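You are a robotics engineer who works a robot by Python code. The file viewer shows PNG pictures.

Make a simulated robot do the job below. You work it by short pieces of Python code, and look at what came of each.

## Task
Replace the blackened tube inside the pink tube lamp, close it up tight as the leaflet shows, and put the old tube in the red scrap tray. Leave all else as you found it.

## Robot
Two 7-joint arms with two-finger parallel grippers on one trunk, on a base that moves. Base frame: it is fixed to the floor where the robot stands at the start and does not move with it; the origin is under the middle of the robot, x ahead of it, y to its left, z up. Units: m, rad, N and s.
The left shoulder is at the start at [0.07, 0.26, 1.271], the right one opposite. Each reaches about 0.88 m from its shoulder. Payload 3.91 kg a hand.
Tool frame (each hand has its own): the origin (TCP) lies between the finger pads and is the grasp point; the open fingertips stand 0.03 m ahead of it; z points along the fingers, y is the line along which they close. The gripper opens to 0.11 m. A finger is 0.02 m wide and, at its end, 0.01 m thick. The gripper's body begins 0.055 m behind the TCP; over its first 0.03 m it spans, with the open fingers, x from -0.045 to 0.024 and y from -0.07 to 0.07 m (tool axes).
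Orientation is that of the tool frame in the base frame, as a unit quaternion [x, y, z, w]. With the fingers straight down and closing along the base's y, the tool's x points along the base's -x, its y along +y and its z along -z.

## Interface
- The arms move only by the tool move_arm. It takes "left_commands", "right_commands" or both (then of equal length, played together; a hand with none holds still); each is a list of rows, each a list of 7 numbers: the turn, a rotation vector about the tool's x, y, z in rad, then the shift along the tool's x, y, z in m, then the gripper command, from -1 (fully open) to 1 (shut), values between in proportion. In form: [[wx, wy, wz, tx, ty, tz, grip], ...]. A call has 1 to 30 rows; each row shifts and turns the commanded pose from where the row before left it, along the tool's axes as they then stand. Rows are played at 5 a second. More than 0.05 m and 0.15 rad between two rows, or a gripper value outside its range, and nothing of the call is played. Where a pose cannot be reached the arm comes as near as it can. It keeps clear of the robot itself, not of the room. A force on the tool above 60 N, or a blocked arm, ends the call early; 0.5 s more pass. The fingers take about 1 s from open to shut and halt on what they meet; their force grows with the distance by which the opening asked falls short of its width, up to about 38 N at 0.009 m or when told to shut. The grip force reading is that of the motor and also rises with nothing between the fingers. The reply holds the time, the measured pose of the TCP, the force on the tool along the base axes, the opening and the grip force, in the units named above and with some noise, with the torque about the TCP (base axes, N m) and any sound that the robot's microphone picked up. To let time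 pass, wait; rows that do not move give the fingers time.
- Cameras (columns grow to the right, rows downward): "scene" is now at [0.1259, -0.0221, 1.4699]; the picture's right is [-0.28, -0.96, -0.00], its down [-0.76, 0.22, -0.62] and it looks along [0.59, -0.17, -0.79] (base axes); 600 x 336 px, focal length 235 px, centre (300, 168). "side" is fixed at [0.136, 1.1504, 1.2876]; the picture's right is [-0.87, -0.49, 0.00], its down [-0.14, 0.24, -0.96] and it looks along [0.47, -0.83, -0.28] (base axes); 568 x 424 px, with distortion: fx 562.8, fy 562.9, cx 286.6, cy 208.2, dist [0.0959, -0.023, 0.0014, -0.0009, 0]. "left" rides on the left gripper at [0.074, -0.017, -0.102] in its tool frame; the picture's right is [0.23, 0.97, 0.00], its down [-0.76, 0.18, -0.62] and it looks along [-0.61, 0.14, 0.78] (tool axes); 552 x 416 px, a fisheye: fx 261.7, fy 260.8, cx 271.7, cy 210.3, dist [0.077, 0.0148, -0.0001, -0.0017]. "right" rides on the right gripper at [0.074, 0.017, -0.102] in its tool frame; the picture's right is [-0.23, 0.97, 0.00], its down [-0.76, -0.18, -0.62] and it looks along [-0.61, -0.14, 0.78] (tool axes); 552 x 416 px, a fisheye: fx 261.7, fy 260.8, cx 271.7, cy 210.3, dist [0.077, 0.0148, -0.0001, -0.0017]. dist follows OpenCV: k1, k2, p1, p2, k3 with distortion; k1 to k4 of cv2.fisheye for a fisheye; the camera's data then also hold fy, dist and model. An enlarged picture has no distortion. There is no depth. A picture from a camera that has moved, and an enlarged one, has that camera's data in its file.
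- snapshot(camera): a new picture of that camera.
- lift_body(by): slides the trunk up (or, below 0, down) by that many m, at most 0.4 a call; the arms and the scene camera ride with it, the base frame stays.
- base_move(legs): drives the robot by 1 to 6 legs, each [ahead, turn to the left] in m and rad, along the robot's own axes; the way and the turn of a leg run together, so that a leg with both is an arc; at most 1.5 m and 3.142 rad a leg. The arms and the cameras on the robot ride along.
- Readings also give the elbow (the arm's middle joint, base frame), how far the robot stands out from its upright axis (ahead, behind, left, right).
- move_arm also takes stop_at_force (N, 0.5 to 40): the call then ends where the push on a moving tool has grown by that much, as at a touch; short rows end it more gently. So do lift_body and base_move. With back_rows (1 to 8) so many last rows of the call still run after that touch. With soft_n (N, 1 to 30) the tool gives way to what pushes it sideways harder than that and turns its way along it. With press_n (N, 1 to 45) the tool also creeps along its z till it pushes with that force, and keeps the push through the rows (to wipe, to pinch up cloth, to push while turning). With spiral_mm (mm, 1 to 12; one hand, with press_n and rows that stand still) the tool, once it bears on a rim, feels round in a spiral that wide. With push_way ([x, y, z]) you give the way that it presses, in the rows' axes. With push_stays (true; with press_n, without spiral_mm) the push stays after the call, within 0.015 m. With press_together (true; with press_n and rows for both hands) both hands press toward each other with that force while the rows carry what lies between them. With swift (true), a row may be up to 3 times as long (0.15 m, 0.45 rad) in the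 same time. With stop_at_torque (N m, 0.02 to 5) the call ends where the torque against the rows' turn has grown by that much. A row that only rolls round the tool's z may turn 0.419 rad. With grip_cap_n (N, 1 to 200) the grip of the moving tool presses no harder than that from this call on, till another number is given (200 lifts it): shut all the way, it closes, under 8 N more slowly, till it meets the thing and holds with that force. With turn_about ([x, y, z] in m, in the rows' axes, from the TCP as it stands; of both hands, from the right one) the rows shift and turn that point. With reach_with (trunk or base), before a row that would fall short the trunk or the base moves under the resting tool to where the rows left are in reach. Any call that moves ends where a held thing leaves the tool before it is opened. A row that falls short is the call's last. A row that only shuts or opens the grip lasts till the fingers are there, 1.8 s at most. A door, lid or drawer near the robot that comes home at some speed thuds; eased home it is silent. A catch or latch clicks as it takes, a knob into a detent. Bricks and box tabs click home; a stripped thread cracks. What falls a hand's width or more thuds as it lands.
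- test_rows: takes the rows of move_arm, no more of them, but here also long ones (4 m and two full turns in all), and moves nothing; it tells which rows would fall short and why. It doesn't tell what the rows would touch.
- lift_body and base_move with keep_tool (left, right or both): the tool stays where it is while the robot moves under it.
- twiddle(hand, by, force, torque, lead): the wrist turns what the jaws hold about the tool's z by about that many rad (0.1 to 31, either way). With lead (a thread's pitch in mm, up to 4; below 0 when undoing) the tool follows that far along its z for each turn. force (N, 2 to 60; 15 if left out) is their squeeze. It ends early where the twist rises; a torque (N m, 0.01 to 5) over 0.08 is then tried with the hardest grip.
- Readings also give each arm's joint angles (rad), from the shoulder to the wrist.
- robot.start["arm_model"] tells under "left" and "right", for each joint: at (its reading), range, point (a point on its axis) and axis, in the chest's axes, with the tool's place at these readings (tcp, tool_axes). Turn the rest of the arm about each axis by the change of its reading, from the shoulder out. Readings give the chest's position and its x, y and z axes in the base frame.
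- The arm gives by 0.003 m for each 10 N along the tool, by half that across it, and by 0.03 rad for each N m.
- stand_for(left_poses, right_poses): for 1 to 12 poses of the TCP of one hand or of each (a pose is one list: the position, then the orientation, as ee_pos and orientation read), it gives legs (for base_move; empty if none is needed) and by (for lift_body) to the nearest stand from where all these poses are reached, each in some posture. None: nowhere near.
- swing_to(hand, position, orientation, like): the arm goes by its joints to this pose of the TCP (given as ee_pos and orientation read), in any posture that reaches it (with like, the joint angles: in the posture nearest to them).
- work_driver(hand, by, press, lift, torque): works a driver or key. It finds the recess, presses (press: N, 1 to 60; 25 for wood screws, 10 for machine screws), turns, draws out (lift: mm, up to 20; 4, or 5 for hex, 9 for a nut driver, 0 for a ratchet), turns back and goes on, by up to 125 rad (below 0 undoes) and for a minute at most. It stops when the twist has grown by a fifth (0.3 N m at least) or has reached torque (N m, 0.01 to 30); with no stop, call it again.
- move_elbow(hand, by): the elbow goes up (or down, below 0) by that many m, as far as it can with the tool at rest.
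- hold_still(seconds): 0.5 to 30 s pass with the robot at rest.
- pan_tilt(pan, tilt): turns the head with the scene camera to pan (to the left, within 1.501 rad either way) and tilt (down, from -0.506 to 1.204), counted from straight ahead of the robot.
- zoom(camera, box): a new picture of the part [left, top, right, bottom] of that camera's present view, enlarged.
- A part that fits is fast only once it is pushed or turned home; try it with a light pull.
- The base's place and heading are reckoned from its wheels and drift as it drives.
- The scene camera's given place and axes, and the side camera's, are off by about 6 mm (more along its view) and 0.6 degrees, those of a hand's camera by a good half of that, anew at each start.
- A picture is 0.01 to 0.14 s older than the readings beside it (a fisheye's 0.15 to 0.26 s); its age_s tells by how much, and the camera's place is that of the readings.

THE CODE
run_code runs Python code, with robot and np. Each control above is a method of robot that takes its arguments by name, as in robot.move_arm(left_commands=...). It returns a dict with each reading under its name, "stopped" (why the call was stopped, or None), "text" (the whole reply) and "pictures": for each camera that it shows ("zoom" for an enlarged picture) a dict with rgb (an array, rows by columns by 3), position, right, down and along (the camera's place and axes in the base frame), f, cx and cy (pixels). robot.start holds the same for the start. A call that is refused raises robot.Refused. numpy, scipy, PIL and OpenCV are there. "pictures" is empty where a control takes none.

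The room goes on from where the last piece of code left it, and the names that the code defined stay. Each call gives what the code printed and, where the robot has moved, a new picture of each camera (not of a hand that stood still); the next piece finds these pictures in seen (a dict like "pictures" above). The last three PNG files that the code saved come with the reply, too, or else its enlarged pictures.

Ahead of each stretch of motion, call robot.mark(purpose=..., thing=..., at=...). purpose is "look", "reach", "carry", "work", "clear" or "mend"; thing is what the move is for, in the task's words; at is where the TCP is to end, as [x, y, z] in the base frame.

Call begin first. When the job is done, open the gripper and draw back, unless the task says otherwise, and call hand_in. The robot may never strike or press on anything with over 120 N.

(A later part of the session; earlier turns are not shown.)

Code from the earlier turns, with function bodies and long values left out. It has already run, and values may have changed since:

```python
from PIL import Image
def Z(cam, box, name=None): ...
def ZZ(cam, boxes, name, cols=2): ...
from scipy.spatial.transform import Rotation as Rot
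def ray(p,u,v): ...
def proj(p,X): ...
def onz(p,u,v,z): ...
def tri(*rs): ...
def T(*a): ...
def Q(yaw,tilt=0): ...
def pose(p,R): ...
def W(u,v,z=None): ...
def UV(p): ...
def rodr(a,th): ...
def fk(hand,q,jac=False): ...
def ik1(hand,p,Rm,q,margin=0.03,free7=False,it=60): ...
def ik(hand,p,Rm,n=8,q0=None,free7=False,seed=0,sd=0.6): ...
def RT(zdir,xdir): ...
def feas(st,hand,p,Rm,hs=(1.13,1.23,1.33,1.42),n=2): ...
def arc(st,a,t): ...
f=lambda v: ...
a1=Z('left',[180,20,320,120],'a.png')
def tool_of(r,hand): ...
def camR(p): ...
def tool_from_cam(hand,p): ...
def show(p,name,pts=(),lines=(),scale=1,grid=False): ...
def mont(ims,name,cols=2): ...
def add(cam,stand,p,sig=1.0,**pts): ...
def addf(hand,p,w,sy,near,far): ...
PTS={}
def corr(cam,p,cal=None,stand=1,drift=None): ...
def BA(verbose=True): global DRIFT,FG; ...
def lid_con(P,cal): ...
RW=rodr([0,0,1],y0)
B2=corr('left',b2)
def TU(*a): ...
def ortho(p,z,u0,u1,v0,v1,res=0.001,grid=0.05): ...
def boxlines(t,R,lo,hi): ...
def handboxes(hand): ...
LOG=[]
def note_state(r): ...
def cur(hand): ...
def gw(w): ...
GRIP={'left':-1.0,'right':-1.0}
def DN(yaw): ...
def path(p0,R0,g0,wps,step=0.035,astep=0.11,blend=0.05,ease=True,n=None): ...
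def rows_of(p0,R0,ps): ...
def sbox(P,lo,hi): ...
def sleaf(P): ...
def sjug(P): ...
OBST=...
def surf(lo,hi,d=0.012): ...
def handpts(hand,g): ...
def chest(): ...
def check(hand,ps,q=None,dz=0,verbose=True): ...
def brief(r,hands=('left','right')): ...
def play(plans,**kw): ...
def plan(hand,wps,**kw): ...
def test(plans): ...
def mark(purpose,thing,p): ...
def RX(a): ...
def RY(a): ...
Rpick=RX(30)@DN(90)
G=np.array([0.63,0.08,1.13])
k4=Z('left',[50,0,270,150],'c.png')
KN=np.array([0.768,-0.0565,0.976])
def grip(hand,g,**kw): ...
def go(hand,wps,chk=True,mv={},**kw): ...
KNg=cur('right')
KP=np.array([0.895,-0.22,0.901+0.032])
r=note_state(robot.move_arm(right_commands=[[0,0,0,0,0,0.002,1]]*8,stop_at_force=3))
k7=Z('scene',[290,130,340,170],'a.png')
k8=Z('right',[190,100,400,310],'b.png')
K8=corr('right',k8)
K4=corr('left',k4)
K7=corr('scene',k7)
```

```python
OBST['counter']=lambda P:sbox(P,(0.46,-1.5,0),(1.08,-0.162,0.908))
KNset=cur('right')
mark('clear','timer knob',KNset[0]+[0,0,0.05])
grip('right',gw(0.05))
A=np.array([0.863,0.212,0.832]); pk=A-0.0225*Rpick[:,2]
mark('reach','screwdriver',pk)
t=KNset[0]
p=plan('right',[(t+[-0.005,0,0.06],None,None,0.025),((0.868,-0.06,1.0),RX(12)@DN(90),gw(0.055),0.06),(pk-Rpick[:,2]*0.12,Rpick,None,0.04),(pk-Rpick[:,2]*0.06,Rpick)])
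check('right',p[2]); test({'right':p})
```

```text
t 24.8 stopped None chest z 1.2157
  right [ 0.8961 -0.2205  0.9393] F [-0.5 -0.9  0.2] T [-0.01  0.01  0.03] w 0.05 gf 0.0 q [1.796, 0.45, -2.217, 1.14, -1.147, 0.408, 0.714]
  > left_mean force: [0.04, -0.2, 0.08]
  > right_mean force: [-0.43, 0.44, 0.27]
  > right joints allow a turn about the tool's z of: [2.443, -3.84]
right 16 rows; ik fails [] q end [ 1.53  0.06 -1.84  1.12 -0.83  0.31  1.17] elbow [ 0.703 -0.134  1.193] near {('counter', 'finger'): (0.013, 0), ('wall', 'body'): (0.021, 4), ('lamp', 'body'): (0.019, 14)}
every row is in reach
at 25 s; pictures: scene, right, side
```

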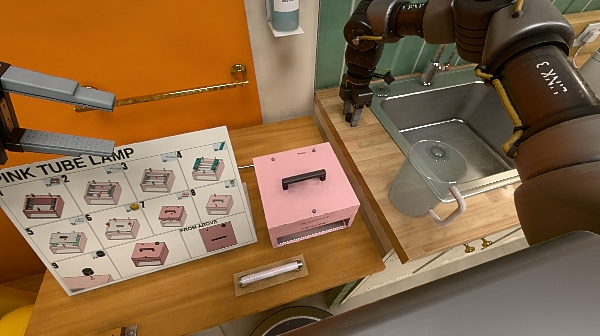

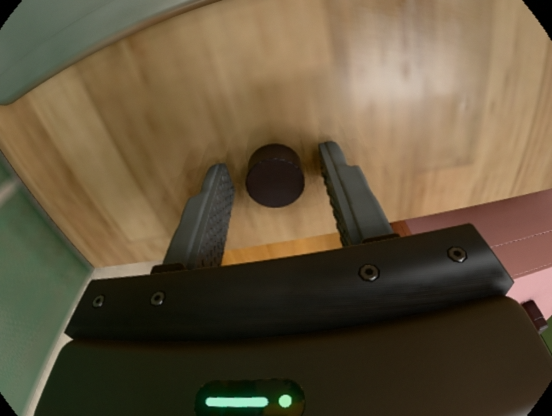

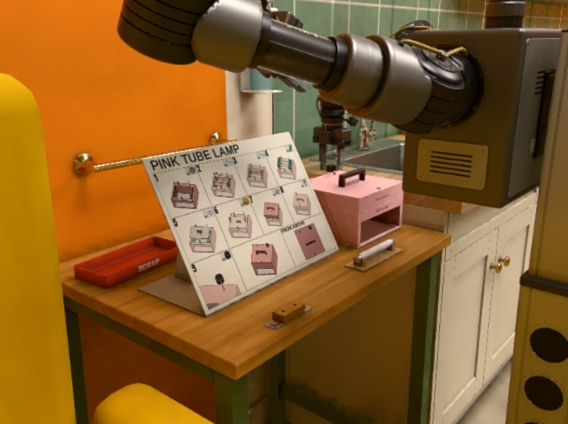

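```python
r=play({'right':p}); print(cur('right'))
d1=Z('right',[170,30,400,260],'a.png')
```

```text
t 28.4 stopped None chest z 1.2159
  right [0.8621 0.1724 0.902 ] F [ 0.4 -0.5  1. ] T [-0.01 -0.02 -0.01] w 0.0549 gf 0.0 q [1.538, 0.047, -1.855, 1.119, -0.819, 0.316, 1.19]
  > right joints allow a turn about the tool's z of: [2.269, -4.712]
(array([0.8627, 0.1725, 0.8993]), array([[-0.0016, -1.    , -0.0021],
       [-0.8689,  0.0003,  0.4949],
       [-0.4949,  0.0026, -0.8689]]))
at 28 s; pictures: scene, right, side, a.png
```

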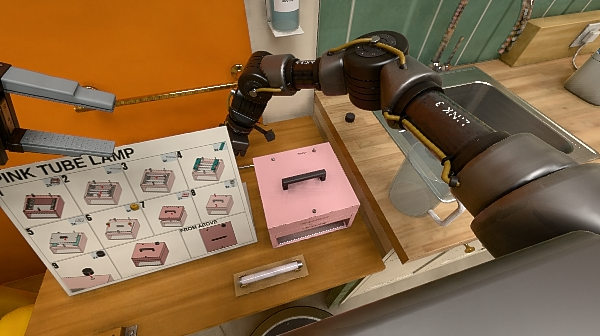

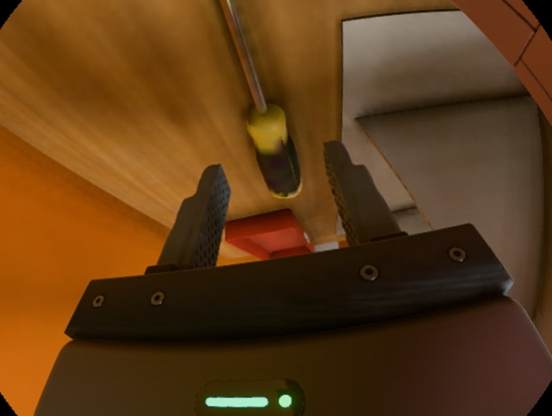

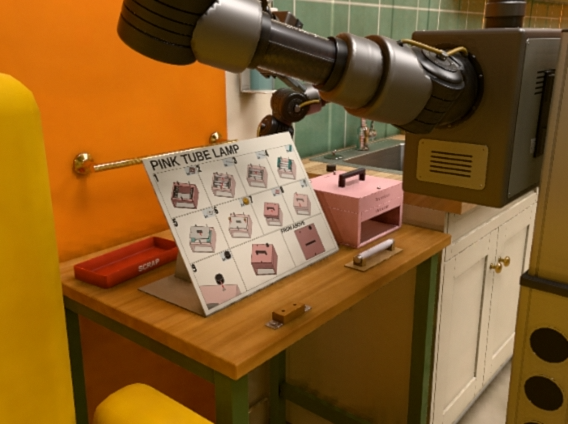

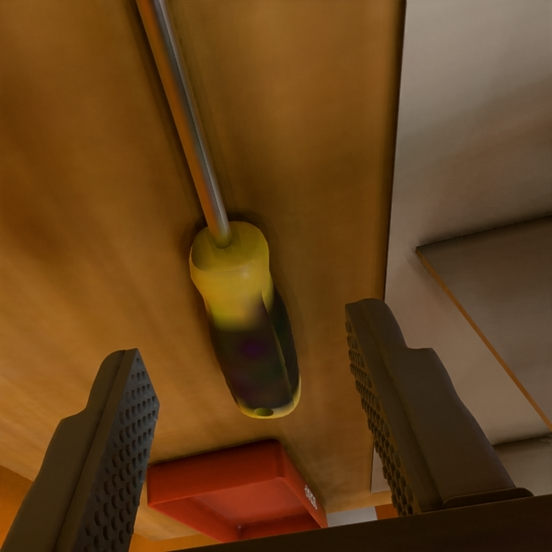

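```python
D1=corr('right',d1); A1=corr('left',a1)
print(TU((D1,222,240),(A1,264,294)), UV(onz(D1,151,0,0.827)), UV(onz(D1,230,265,0.831)),UV(onz(D1,270,405,0.84)))
A=np.array([0.8635,0.212,0.8315]); pk=A-0.0225*Rpick[:,2]
go('right',[(pk,Rpick,gw(0.048))],step=0.018,mv=dict(stop_at_force=8))
d2=Z('right',[190,60,390,260],'a.png')
```

```text
(array([0.8641, 0.1898, 0.8282]), [0.0014, 0.0014]) [0.8645 0.1248 0.827 ] [0.8651 0.1985 0.831 ] [0.8662 0.2867 0.84  ]
right 6 rows; ik fails [] q end [ 1.45 -0.06 -1.91  0.94 -0.76  0.34  1.14] elbow [ 0.696 -0.091  1.159] near {('lamp', 'body'): (0.019, 0), ('table', 'finger'): (0.0, 5), ('rib', 'body'): (0.029, 5)}
t 31.6 stopped None chest z 1.2158
  right [0.8623 0.2002 0.8549] F [ 0.3  0.2 -0.6] T [-0.01 -0.02  0.02] w 0.0482 gf 0.1 q [1.445, -0.054, -1.892, 0.949, -0.77, 0.328, 1.134]
  > right joints allow a turn about the tool's z of: [2.967, -4.712]
  now [0.863  0.2009 0.8522] z [-0.0022  0.5014 -0.8652] x [-0.0011 -0.8652 -0.5014]
at 32 s; pictures: scene, right, side, a.png
```

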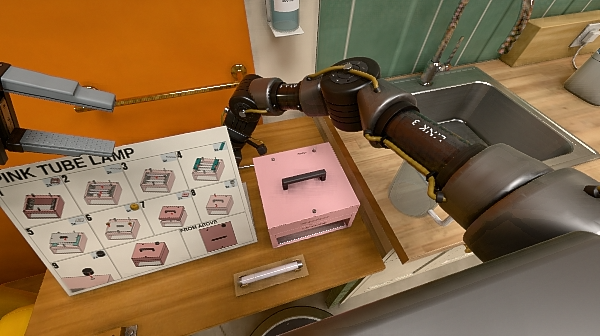

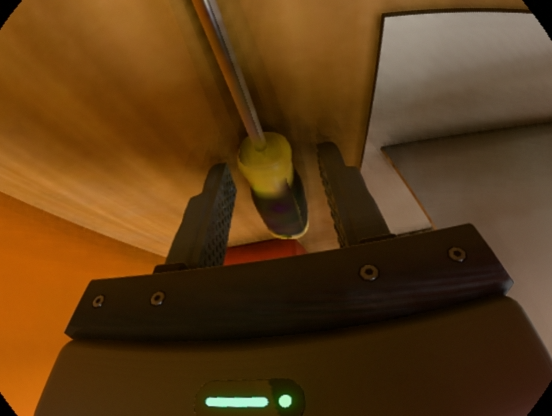

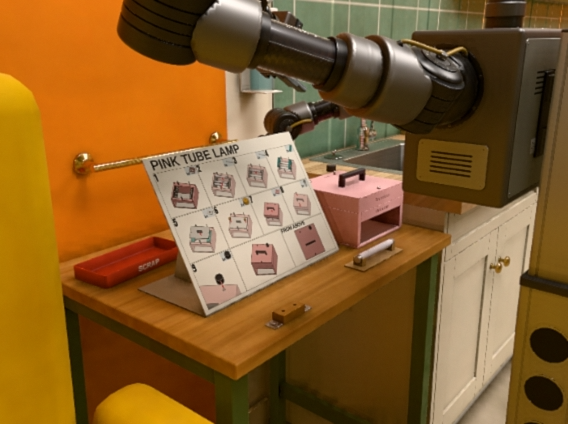

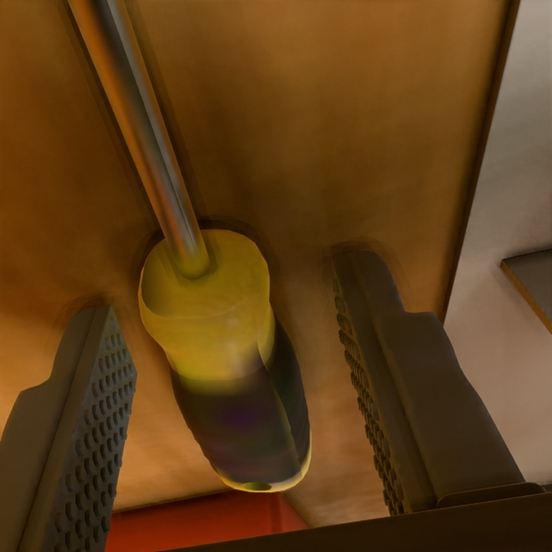

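```python
grip('right',1.0,grip_cap_n=200)
DRVpick=cur('right'); print(DRVpick)
d3=Z('right',[170,0,400,260],'a.png')
for hand,e,qq,p in LOG:
    t,R=tool_from_cam(hand,p); print(hand,UV(e),(UV(e)-UV(t))*1000,(Rot.from_quat(qq)*Rot.from_matrix(R).inv()).as_rotvec()*1000)
print(len(LOG))
```

```text
t 32.2 stopped None chest z 1.2158
  right [0.8627 0.2003 0.8549] F [0.6 0.7 0.2] T [-0.01 -0.01  0.01] w 0.0272 gf 38.3 q [1.445, -0.054, -1.892, 0.948, -0.77, 0.33, 1.134]
  > left_mean force: [0.18, 0.18, 0.13]
  > right_mean force: [0.5, -0.38, 0.33]
  > right joints allow a turn about the tool's z of: [2.967, -4.712]
(array([0.8633, 0.201 , 0.8521]), array([[-0.0012, -1.    , -0.002 ],
       [-0.8652,  0.    ,  0.5015],
       [-0.5015,  0.0023, -0.8652]]))
0
at 32 s; pictures: scene, right, side, a.png
```

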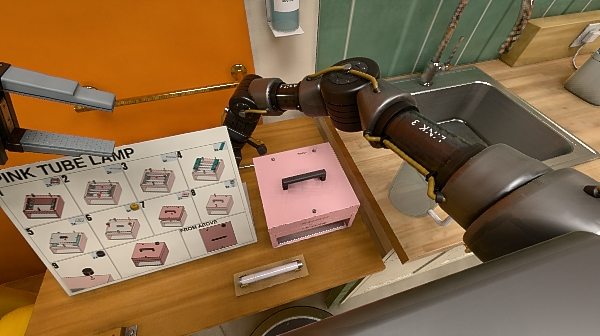

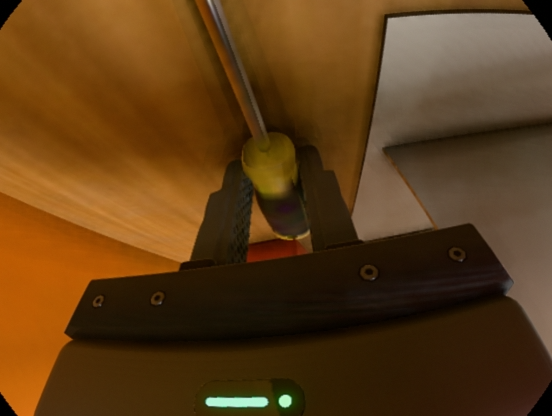

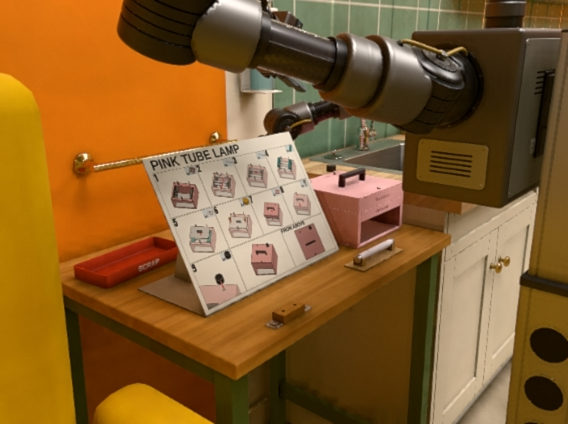

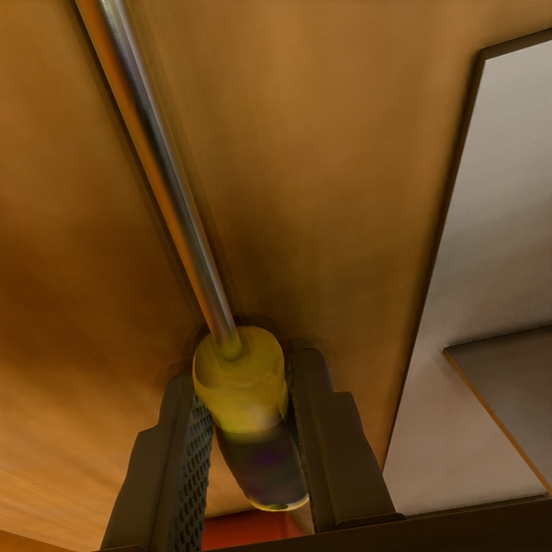

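```python
Rho=RX(55)@DN(90); Gt=G-0.0225*Rho[:,2]
t=DRVpick[0]
mark('carry','screwdriver',Gt)
p=plan('right',[(t+[0,-0.005,0.05],None,None,0.03),((0.865,0.09,1.0),RX(33)@DN(90),None,0.06),((0.80,0.0,1.12),RX(42)@DN(90),None,0.07),(Gt,Rho)])
check('right',p[2])
dl=np.array([DRVpick[1].T@(np.array([0.864,v_,0.8205+0.09*(v_-0.087)])-t) for v_ in np.linspace(0.087,0.293,20)])
print({k:round(min(f_(dl@R.T+pp).min() for pp,R,g in p[2][2:]),3) for k,f_ in OBST.items()})
r=play({'right':p}); print(cur('right'),cur('left'))
e1=Z('left',[190,40,370,230],'a.png'); e2=Z('scene',[90,60,330,220],'b.png'); e3=Z('right',[170,0,400,260],'c.png')
```

```text
right 17 rows; ik fails [] q end [ 1.71  0.79 -1.4   2.41 -0.71  0.12  1.82] elbow [ 0.609 -0.39   1.261] near {('table', 'finger'): (0.013, 0), ('rib', 'body'): (0.03, 0), ('lamp', 'body'): (0.027, 0)}
{'table': np.float64(0.065), 'counter': np.float64(0.143), 'jug': np.float64(0.16), 'leaf': np.float64(0.05), 'rib': np.float64(0.067), 'lamp': np.float64(0.073), 'wall': np.float64(0.134)}
t 36.1 stopped None chest z 1.2172
  right [0.6277 0.0575 1.1455] F [ 0.4 -0.2 -1.6] T [-0.02 -0.01  0.02] w 0.0269 gf 37.2 q [1.716, 0.801, -1.396, 2.419, -0.71, 0.126, 1.819]
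  > right joints allow a turn about the tool's z of: [1.047, -4.712]
(array([0.6285, 0.0579, 1.1443]), array([[ 0.0022, -1.    , -0.0026],
       [-0.5724, -0.0034,  0.82  ],
       [-0.82  , -0.0004, -0.5724]])) (array([0.6295, 0.2707, 1.241 ]), array([[ 1.    , -0.0017,  0.0045],
       [ 0.0031, -0.5013, -0.8653],
       [ 0.0037,  0.8653, -0.5013]]))
at 36 s; pictures: scene, right, side, a.png, b.png, c.png
```

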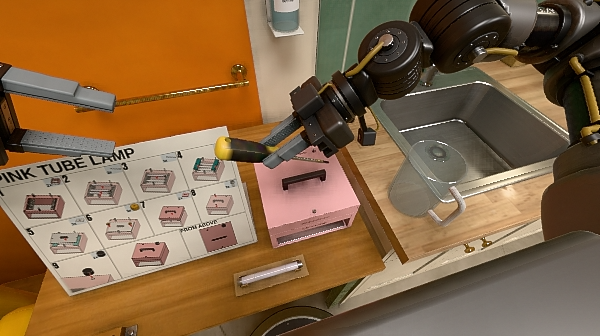

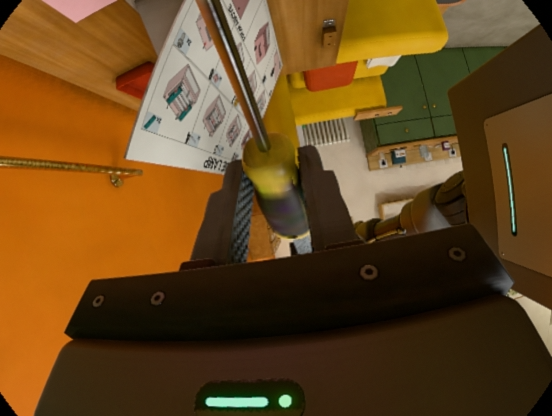

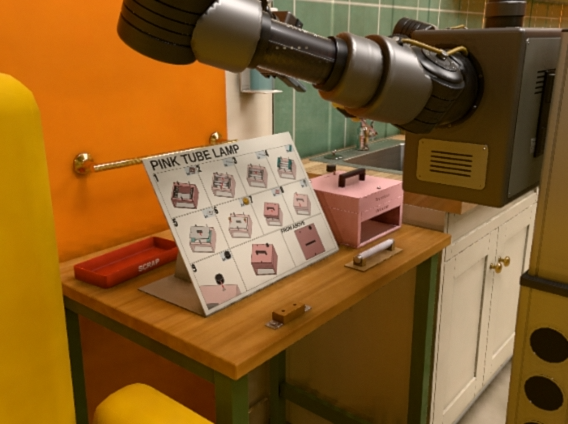

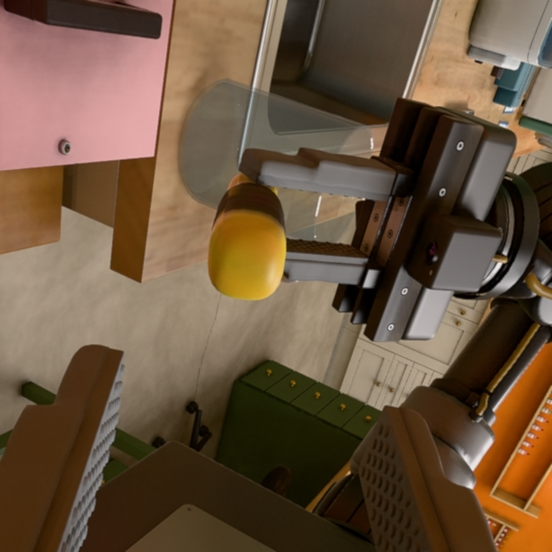

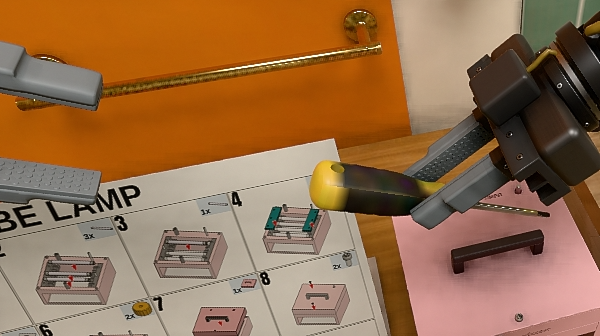

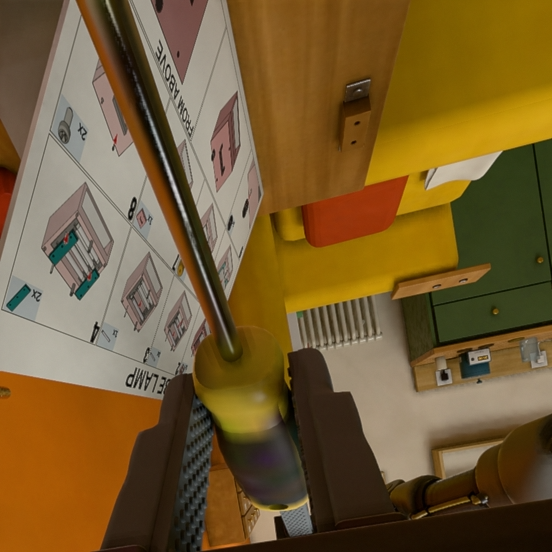

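```python
e4=Z('scene',[205,120,345,185],'a.png'); e5=Z('right',[180,0,300,160],'b.png'); e6=Z('left',[235,80,305,150],'c.png')
```

```text
at 36 s; pictures: a.png, b.png, c.png
```

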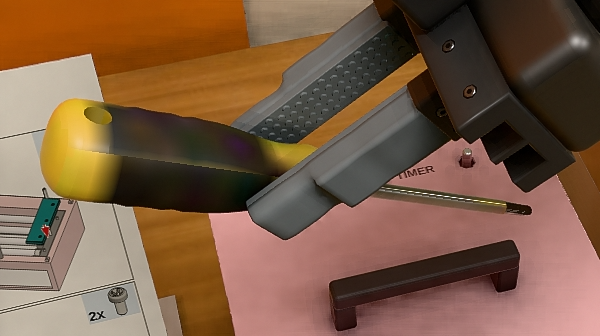

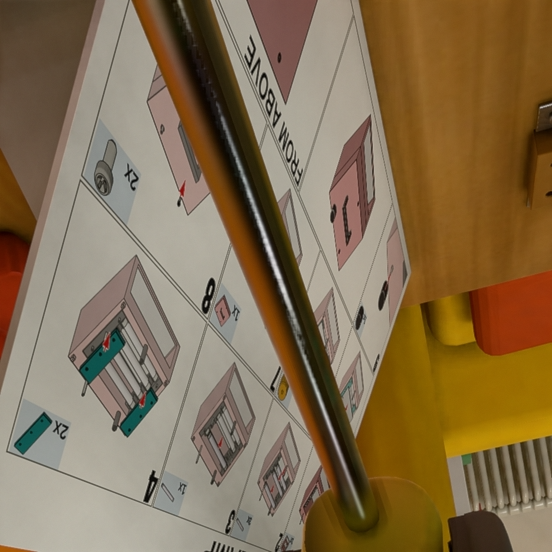

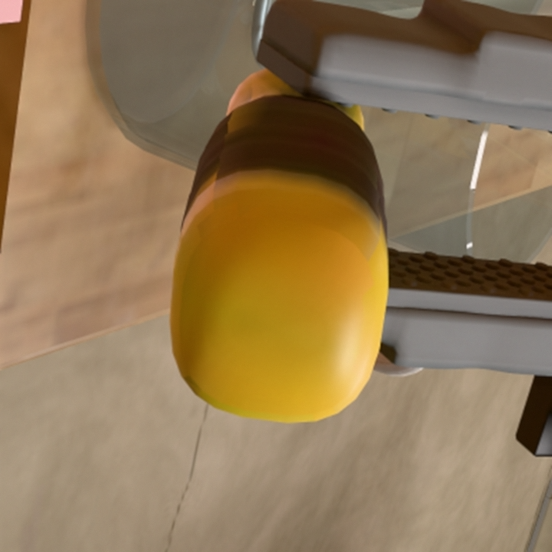

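```python
E4=corr('scene',e4);E5=corr('right',e5);E6=corr('left',e6)
def plane(p,a,b):
    o,d1_=ray(p,*a); _,d2_=ray(p,*b); n=np.cross(d1_,d2_); n/=np.linalg.norm(n); return n,n@o
def hit(r_,pl): o,d=r_; return o+d*(pl[1]-pl[0]@o)/(pl[0]@d)
plr=plane(E5,(172,0),(359,512))
tip=UV(hit(ray(E4,532,211),plr)); mid=UV(hit(ray(E4,390,193),plr)); end=UV(hit(ray(E4,43,152),plr))
print(tip,mid,end,np.linalg.norm(end-tip))
end2,e_=TU((E4,43,152),(E6,276,322)); print(end2,e_,np.linalg.norm(end2-tip))
a_=(end2-tip)/np.linalg.norm(end2-tip); print(a_,np.degrees(np.arcsin(a_[2])))
t,R=cur('right'); print('in right tool',R.T@(tip-t),R.T@(end2-t))
o,d=ray(E5,359,515); print('root',TU((E5,359,515),(E4,tuple(proj(E4,W(*(tip+a_*0.102))))[0],tuple(proj(E4,W(*(tip+a_*0.102))))[1])),tip+a_*0.102)
print('width',[UV(hit(ray(E6,*uv),(RW@a_,(RW@a_)@W(*(end2-a_*0.012))))) for uv in ((171,300),(388,290))])
```

```text
[ 0.6292 -0.0335  1.0689] [0.6292 0.0304 1.1023] [0.6295 0.149  1.1624] 0.20504601654450502
[0.6261 0.1473 1.1676] [0.0015, 0.0015] 0.20603459364059068
[-0.0153  0.8777  0.4789] 28.616400920942016
in right tool [ 0.1142 -0.0004 -0.0318] [-0.0703  0.0021  0.06  ]
root (array([0.628 , 0.0561, 1.1189]), [0.001, 0.001]) [0.6277 0.056  1.1177]
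width [array([0.6228, 0.1431, 1.1501]), array([0.6311, 0.1293, 1.1757])]
at 36 s; pictures: none, as the robot has not moved
```

```python
a_=np.array([0,np.cos(np.radians(27.8)),np.sin(np.radians(27.8))]); endp=np.array([0.629,0.148,1.1645])
Rl2=RX(-62.2)@DN(-180); LT=endp-0.04*a_
mark('reach','screwdriver',LT)
go('left',[(endp+0.06*a_,Rl2,gw(0.052)),(LT,Rl2,gw(0.045))],step=0.03,mv={})
f1=Z('left',[170,110,390,330],'a.png'); f2=Z('scene',[180,105,345,195],'b.png')
t,R=cur('left'); F1=corr('left',f1)
im=show(F1,None,[W(*(t+R@np.array(x))) for x in [(0,0,0),(0,0,0.03),(0,0,0.06),(0,0,0.1),(0,0,0.166)]]); im.save('a.png')
```

```text
left 9 rows; ik fails [] q end [ 1.87  0.65 -1.76  2.38 -0.33 -0.06  0.22] elbow [0.633 0.58  1.306] near {}
t 38.7 stopped None chest z 1.2142
  left [0.6289 0.1125 1.1439] F [ 0.4  0.5 -0.7] T [ 0.01 -0.01  0.  ] w 0.0454 gf 0.1 q [1.869, 0.646, -1.759, 2.377, -0.323, -0.052, 0.211]
  > left joints allow a turn about the tool's z of: [3.142, -2.793]
  now [0.6271 0.1126 1.1446] z [-0.0059 -0.8866 -0.4625] x [ 1.     -0.005  -0.0031]
at 39 s; pictures: scene, left, side, b.png, a.png
```

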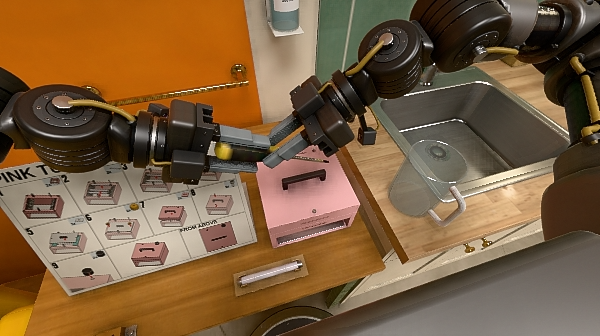

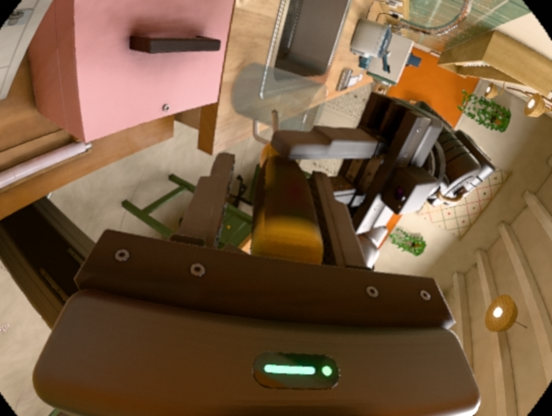

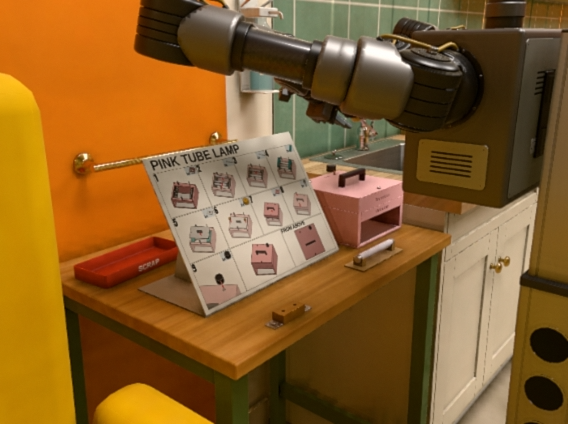

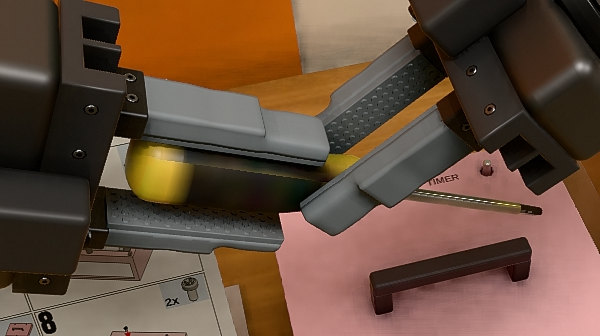

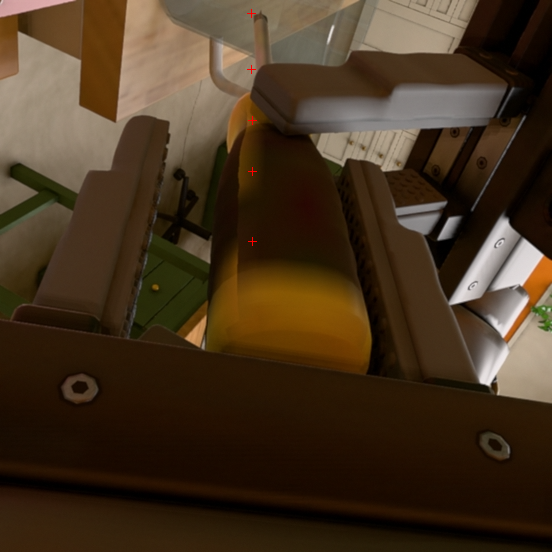

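```python
F2=corr('scene',f2)
def intool(hand,X):
    t,R=cur(hand); return R.T@(UV(X)-t)
t,R=cur('left')
def on_tool_plane(p,uv,t,R,axis,val=0):
    n=RW@R[:,axis]; return R.T@(UV(hit(ray(p,*uv),(n,n@W(*t)+val)))-t)
print('tip on x=0',on_tool_plane(F1,(261,13),t,R,0),'on z',on_tool_plane(F1,(261,13),t,R,2,0.165),'via right plane',intool('left',hit(ray(F1,261,13),plr)))
print('shaft',on_tool_plane(F1,(263,62),t,R,0))
for a,b in [((211,241),(354,255)),((226,160),(327,165)),((207,330),(371,345))]:
    pa,pb=on_tool_plane(F1,a,t,R,0,0.006),on_tool_plane(F1,b,t,R,0,0.006); print(pa,pb,(pa+pb)/2)
print('scene tip',on_tool_plane(F2,(542,211),t,R,1,0.004),'end',on_tool_plane(F2,(126,172),t,R,1,0.006))
X,e_=T((F1,261,13),(F2,542,211)); print(intool('left',X),e_)
```

```text
tip on x=0 [-0.      0.0042  0.1693] on z [0.0012 0.0038 0.165 ] via right plane [0.0025 0.0035 0.1607]
shaft [-0.      0.0042  0.11  ]
[ 0.006  -0.0098 -0.0103] [ 0.006   0.0208 -0.0063] [ 0.006   0.0055 -0.0083]
[ 0.006  -0.0079  0.0228] [0.006  0.0187 0.0306] [0.006  0.0054 0.0267]
[ 0.006  -0.0092 -0.0346] [ 0.006   0.0203 -0.032 ] [ 0.006   0.0056 -0.0333]
scene tip [0.0004 0.004  0.1611] end [-0.0104  0.006  -0.0426]
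[0.0017 0.0033 0.1623] [0.0004, 0.0004]
at 39 s; pictures: none, as the robot has not moved
```

```python
r=note_state(robot.move_arm(left_commands=[[0.01,0,0,0.002,0.0055,0,gw(0.04)],[0,0,0,0,0,0,1.0]],grip_cap_n=200)); GRIP['left']=1.0; brief(r)
HO={'left':cur('left'),'right':cur('right')}; print(HO)
f3=Z('left',[170,110,390,330],'a.png'); f4=Z('scene',[180,105,345,195],'b.png')
```

```text
t 39.7 stopped None chest z 1.2142
  left [0.6319 0.1102 1.1492] F [-1.4  0.7  0.2] T [0.   0.04 0.02] w 0.0289 gf 37.7 q [1.89, 0.635, -1.752, 2.367, -0.339, -0.044, 0.237]
  right [0.6283 0.0567 1.1459] F [ 1.1 -1.1 -1.3] T [-0.02 -0.01 -0.16] w 0.0269 gf 37.8 q [1.719, 0.801, -1.395, 2.419, -0.712, 0.124, 1.824]
  > left joints allow a turn about the tool's z of: [3.142, -2.793]
{'left': (array([0.6312, 0.1118, 1.1496]), array([[ 1.    ,  0.0016, -0.0004],
       [ 0.0004, -0.4764, -0.8793],
       [-0.0016,  0.8792, -0.4764]])), 'right': (array([0.6309, 0.0578, 1.1441]), array([[-0.0021, -1.    ,  0.0027],
       [-0.5729,  0.0034,  0.8196],
       [-0.8196,  0.0001, -0.5729]]))}
at 40 s; pictures: scene, left, side, a.png, b.png
```

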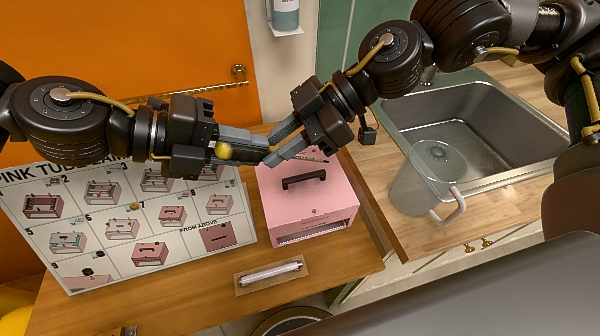

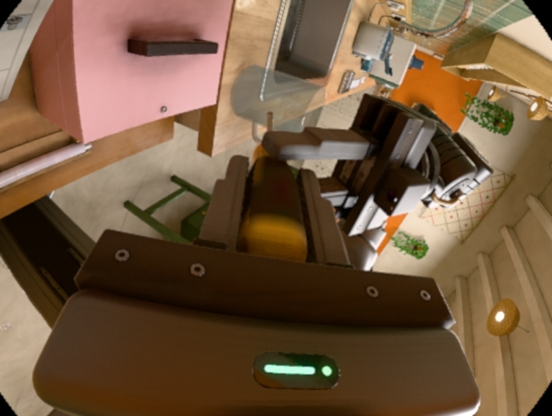

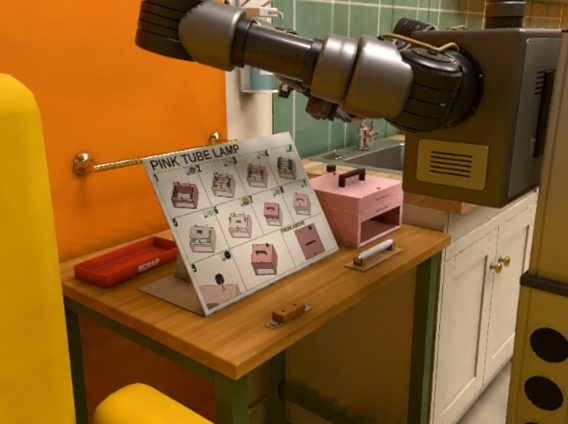

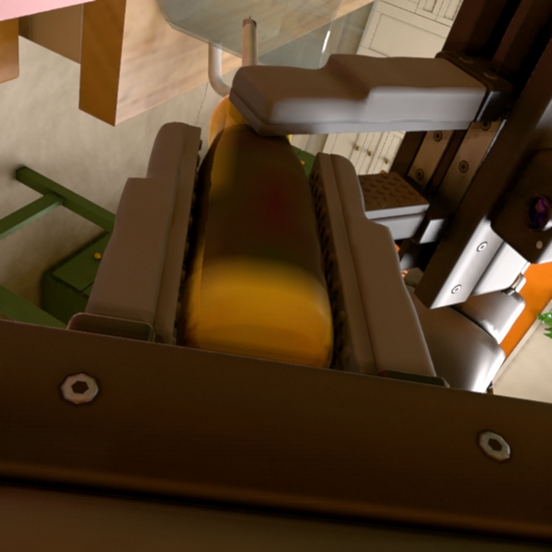

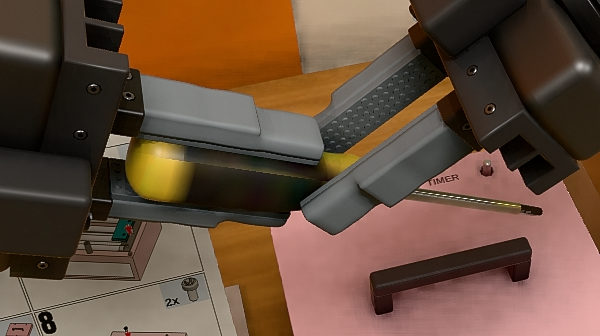

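```python
SF=UV(PTS['SF']); SR=UV(PTS['SR'])
t,R=HO['right']; Rwait=np.array([0.73,-0.19,1.06])
mark('clear','screwdriver',Rwait)
grip('right',gw(0.055))
pr=plan('right',[(t-R[:,2]*0.05+[0,0,0.015],None,None,0.03),((0.70,-0.13,1.15),RX(40)@DN(90),None,0.05),(Rwait,RX(30)@DN(90),gw(0.05))])
check('right',pr[2])
TIP=np.array([0.0,0.0,0.163])
pl=plan('left',[((0.61,0.03,1.16),RX(-25)@DN(-180)),(SF+[0,0,0.163+0.02],DN(-180))])
check('left',pl[2])
print([np.round(pp+R_@TIP,3) for pp,R_,g in pl[2]])
# the left hand starts once the right one is off the driver
pl=(pl[0],pl[1],[(pl[0],pl[1],1.0)]*5+pl[2])
test({'left':pl,'right':pr})
mark('reach','front screw of the lamp',SF+[0,0,0.168])
r=play({'left':pl,'right':pr}); print(cur('left'),cur('right'))
```

```text
t 40.5 stopped None chest z 1.2142
  right [0.6276 0.0568 1.1458] F [-0.1 -0.  -0.2] T [ 0.01  0.01 -0.01] w 0.0547 gf 0.0 q [1.719, 0.801, -1.395, 2.423, -0.712, 0.122, 1.826]
  > left_mean force: [-0.37, 0.18, 0.09]
  > right_mean force: [0.67, -0.34, -0.52]
  > right joints allow a turn about the tool's z of: [1.047, -4.712]
right 12 rows; ik fails [] q end [ 1.83  1.07 -1.64  1.94 -1.23  0.49  1.01] elbow [ 0.528 -0.46   1.265] near {}
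left 12 rows; ik fails [] q end [ 2.42 -0.29 -1.82  1.76 -0.87  0.69  0.62] elbow [0.567 0.242 1.474] near {}
[array([ 0.63 , -0.033,  1.067]), array([ 0.628, -0.037,  1.057]), array([ 0.624, -0.039,  1.046]), array([ 0.621, -0.041,  1.035]), array([ 0.617, -0.041,  1.025]), array([ 0.614, -0.039,  1.016]), array([ 0.611, -0.035,  1.006]), array([ 0.608, -0.029,  0.996]), array([ 0.605, -0.021,  0.986]), array([ 0.603, -0.012,  0.975]), array([ 0.601, -0.004,  0.969]), array([ 0.6  , -0.001,  0.966])]
every row is in reach
t 44.7 stopped None chest z 1.2161
  left [ 0.6014 -0.0047  1.1306] F [ 0.1 -0.5 -0.1] T [0.01 0.   0.01] w 0.0289 gf 37.7 q [2.328, -0.281, -1.73, 1.73, -1.038, 0.644, 0.562]
  right [ 0.7297 -0.1903  1.061 ] F [-1.1  0.3  0.3] T [-0.01  0.01 -0.03] w 0.0499 gf 0.2 q [1.812, 1.07, -1.625, 1.944, -1.23, 0.478, 1.005]
  > left joints allow a turn about the tool's z of: [0.349, -2.443]
  > right joints allow a turn about the tool's z of: [1.92, -4.014]
(array([ 0.6004, -0.0015,  1.1318]), array([[ 1.    ,  0.0025,  0.0026],
       [ 0.0025, -1.    , -0.003 ],
       [ 0.0026,  0.003 , -1.    ]])) (array([ 0.73  , -0.1899,  1.0599]), array([[ 0.0036, -1.    ,  0.0044],
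       [-0.8658, -0.0009,  0.5003],
       [-0.5003, -0.0056, -0.8658]]))
at 45 s; pictures: scene, right, left, side
```

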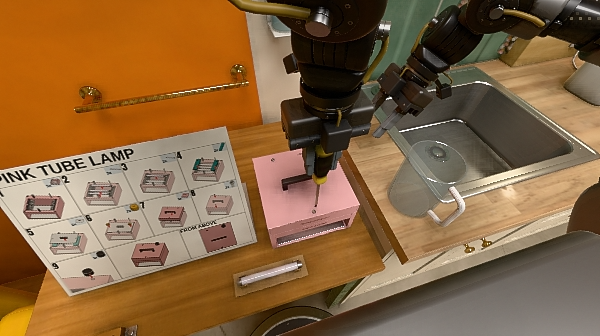

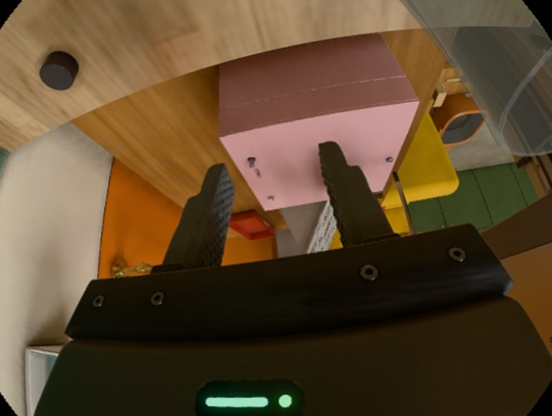

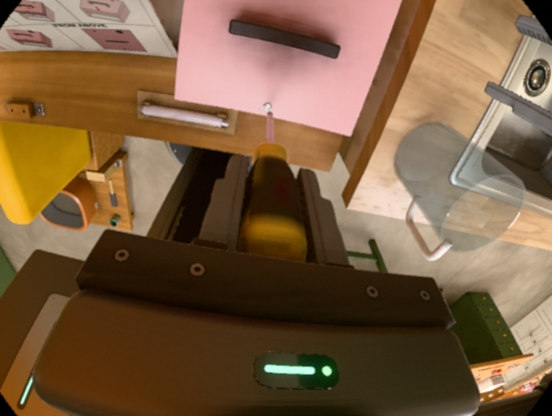

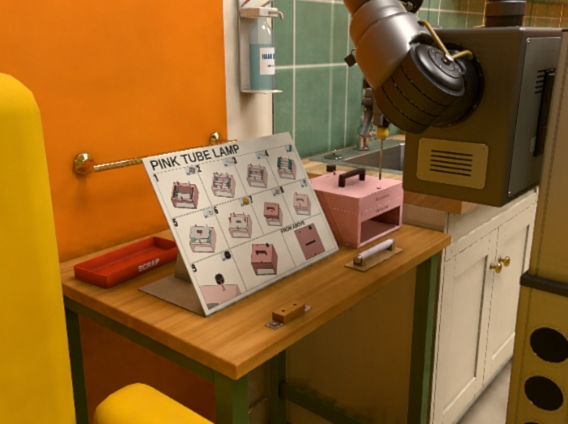

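```python
print(robot.test_rows(left_commands=[[0,0,0.4,0,0,0,1]]*6)['text'])
print(robot.test_rows(left_commands=[[0,0,-0.4,0,0,0,1]]*6)['text'])
g1=Z('left',[245,85,295,135]); g2=Z('scene',[295,185,335,225]); g3=Z('right',[365,140,420,195]); g4=Z('side',[360,160,400,200])
mont([Image.fromarray(g['rgb']) for g in (g1,g3,g2,g4)],'a.png')
```

```text
every row is in reach
every row is in reach
at 45 s; pictures: scene, side, a.png
```

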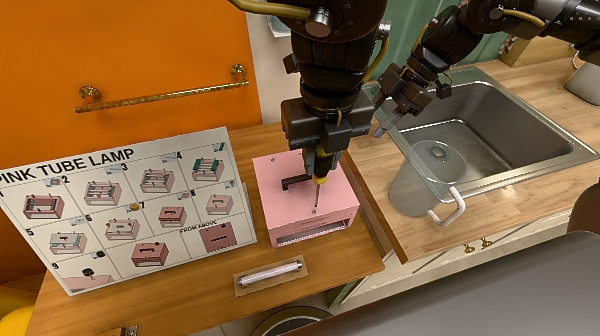

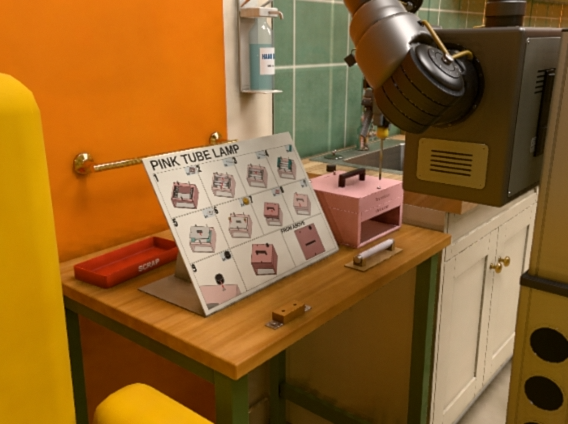

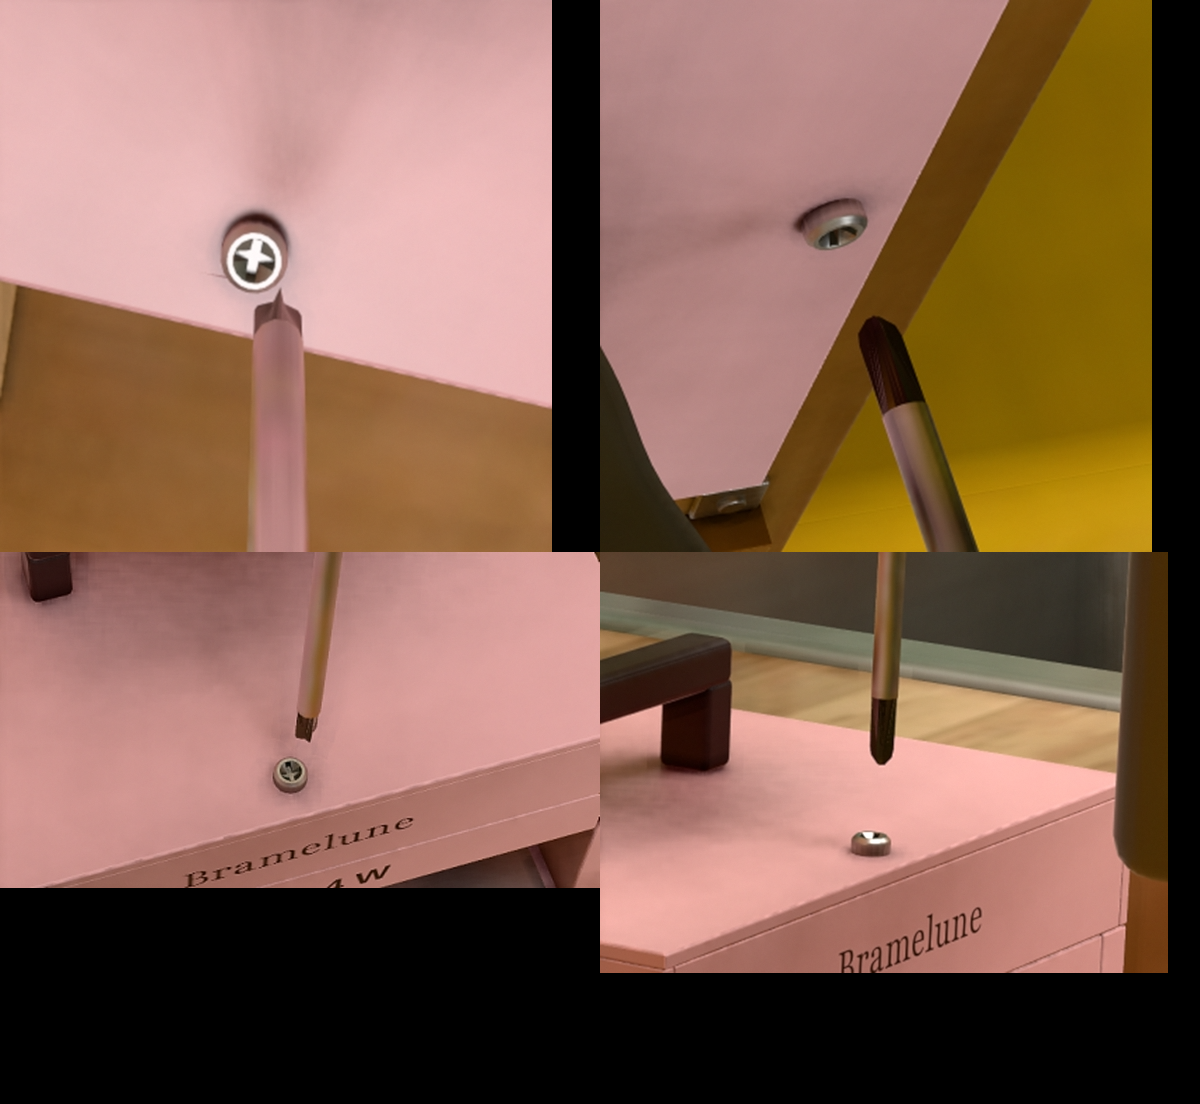

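```python
def rel(ref,*obs):
    rs=[]
    for p,a,b in obs:
        off=np.array(a)-proj(p,W(*ref)); rs.append(ray(p,*(np.array(b)-off)))
    X,e=tri(*rs); return UV(X)-ref,e
G1,G2,G3,G4=corr('left',g1),corr('scene',g2),corr('right',g3),corr('side',g4,stand=0)
print([np.round(proj(p,W(*SF)),0) for p in (G1,G2,G3,G4)])
o=[(G1,(254,260),(278,310)),(G2,(290,221),(305,188)),(G3,(237,231),(276,317)),(G4,(271,283),(282,213))]
print(rel(SF,*o),rel(SF,*o[1:]))
d,_=rel(SF,*o[1:]); t,R=cur('left'); print('tip in tool',R.T@(SF+d-t))
print('abs tri',TU((G1,254,260),(G3,237,231)))
```

```text
[array([277., 244.]), array([290., 220.]), array([250., 225.]), array([272., 288.])]
(array([-0.0004, -0.003 ,  0.0167]), [0.0005, 0.0002, 0.0004, 0.0006]) (array([-0.0003, -0.0028,  0.0166]), [0.0003, 0.0004, 0.0005])
tip in tool [-0.0011  0.0018  0.169 ]
abs tri (array([0.599 , 0.0019, 0.9454]), [0.0019, 0.0019])
at 45 s; pictures: none, as the robot has not moved
```

```python
def nudge(hand,d,n=1,rot=None,**kw):
    t,R=cur(hand); w=np.zeros(3) if rot is None else R.T@np.array(rot)
    rows=[[float(x) for x in np.r_[w/n,R.T@np.array(d)/n]]+[GRIP[hand]]]*n
    r=note_state(robot.move_arm(**{hand+'_commands':rows},**kw)); brief(r,[hand]); return r
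nudge('left',[0.0004,0.003,-0.0105],n=2)
g1=Z('left',[245,85,295,135]); g2=Z('scene',[295,185,335,225]); g3=Z('right',[365,140,420,195]); g4=Z('side',[360,160,400,200])
mont([Image.fromarray(g['rgb']) for g in (g1,g3,g2,g4)],'a.png'); print(cur('left'))
```

```text
t 45.4 stopped None chest z 1.2161
  left [ 0.6012 -0.0006  1.1199] F [ 0.5  0.4 -1.8] T [-0.03 -0.03  0.  ] w 0.0289 gf 37.7 q [2.307, -0.279, -1.738, 1.752, -1.031, 0.614, 0.574]
  > left joints allow a turn about the tool's z of: [0.524, -2.443]
(array([0.599 , 0.001 , 1.1203]), array([[ 1.    ,  0.0011,  0.0036],
       [ 0.0011, -1.    , -0.0029],
       [ 0.0036,  0.0029, -1.    ]]))
at 45 s; pictures: scene, left, side, a.png
```

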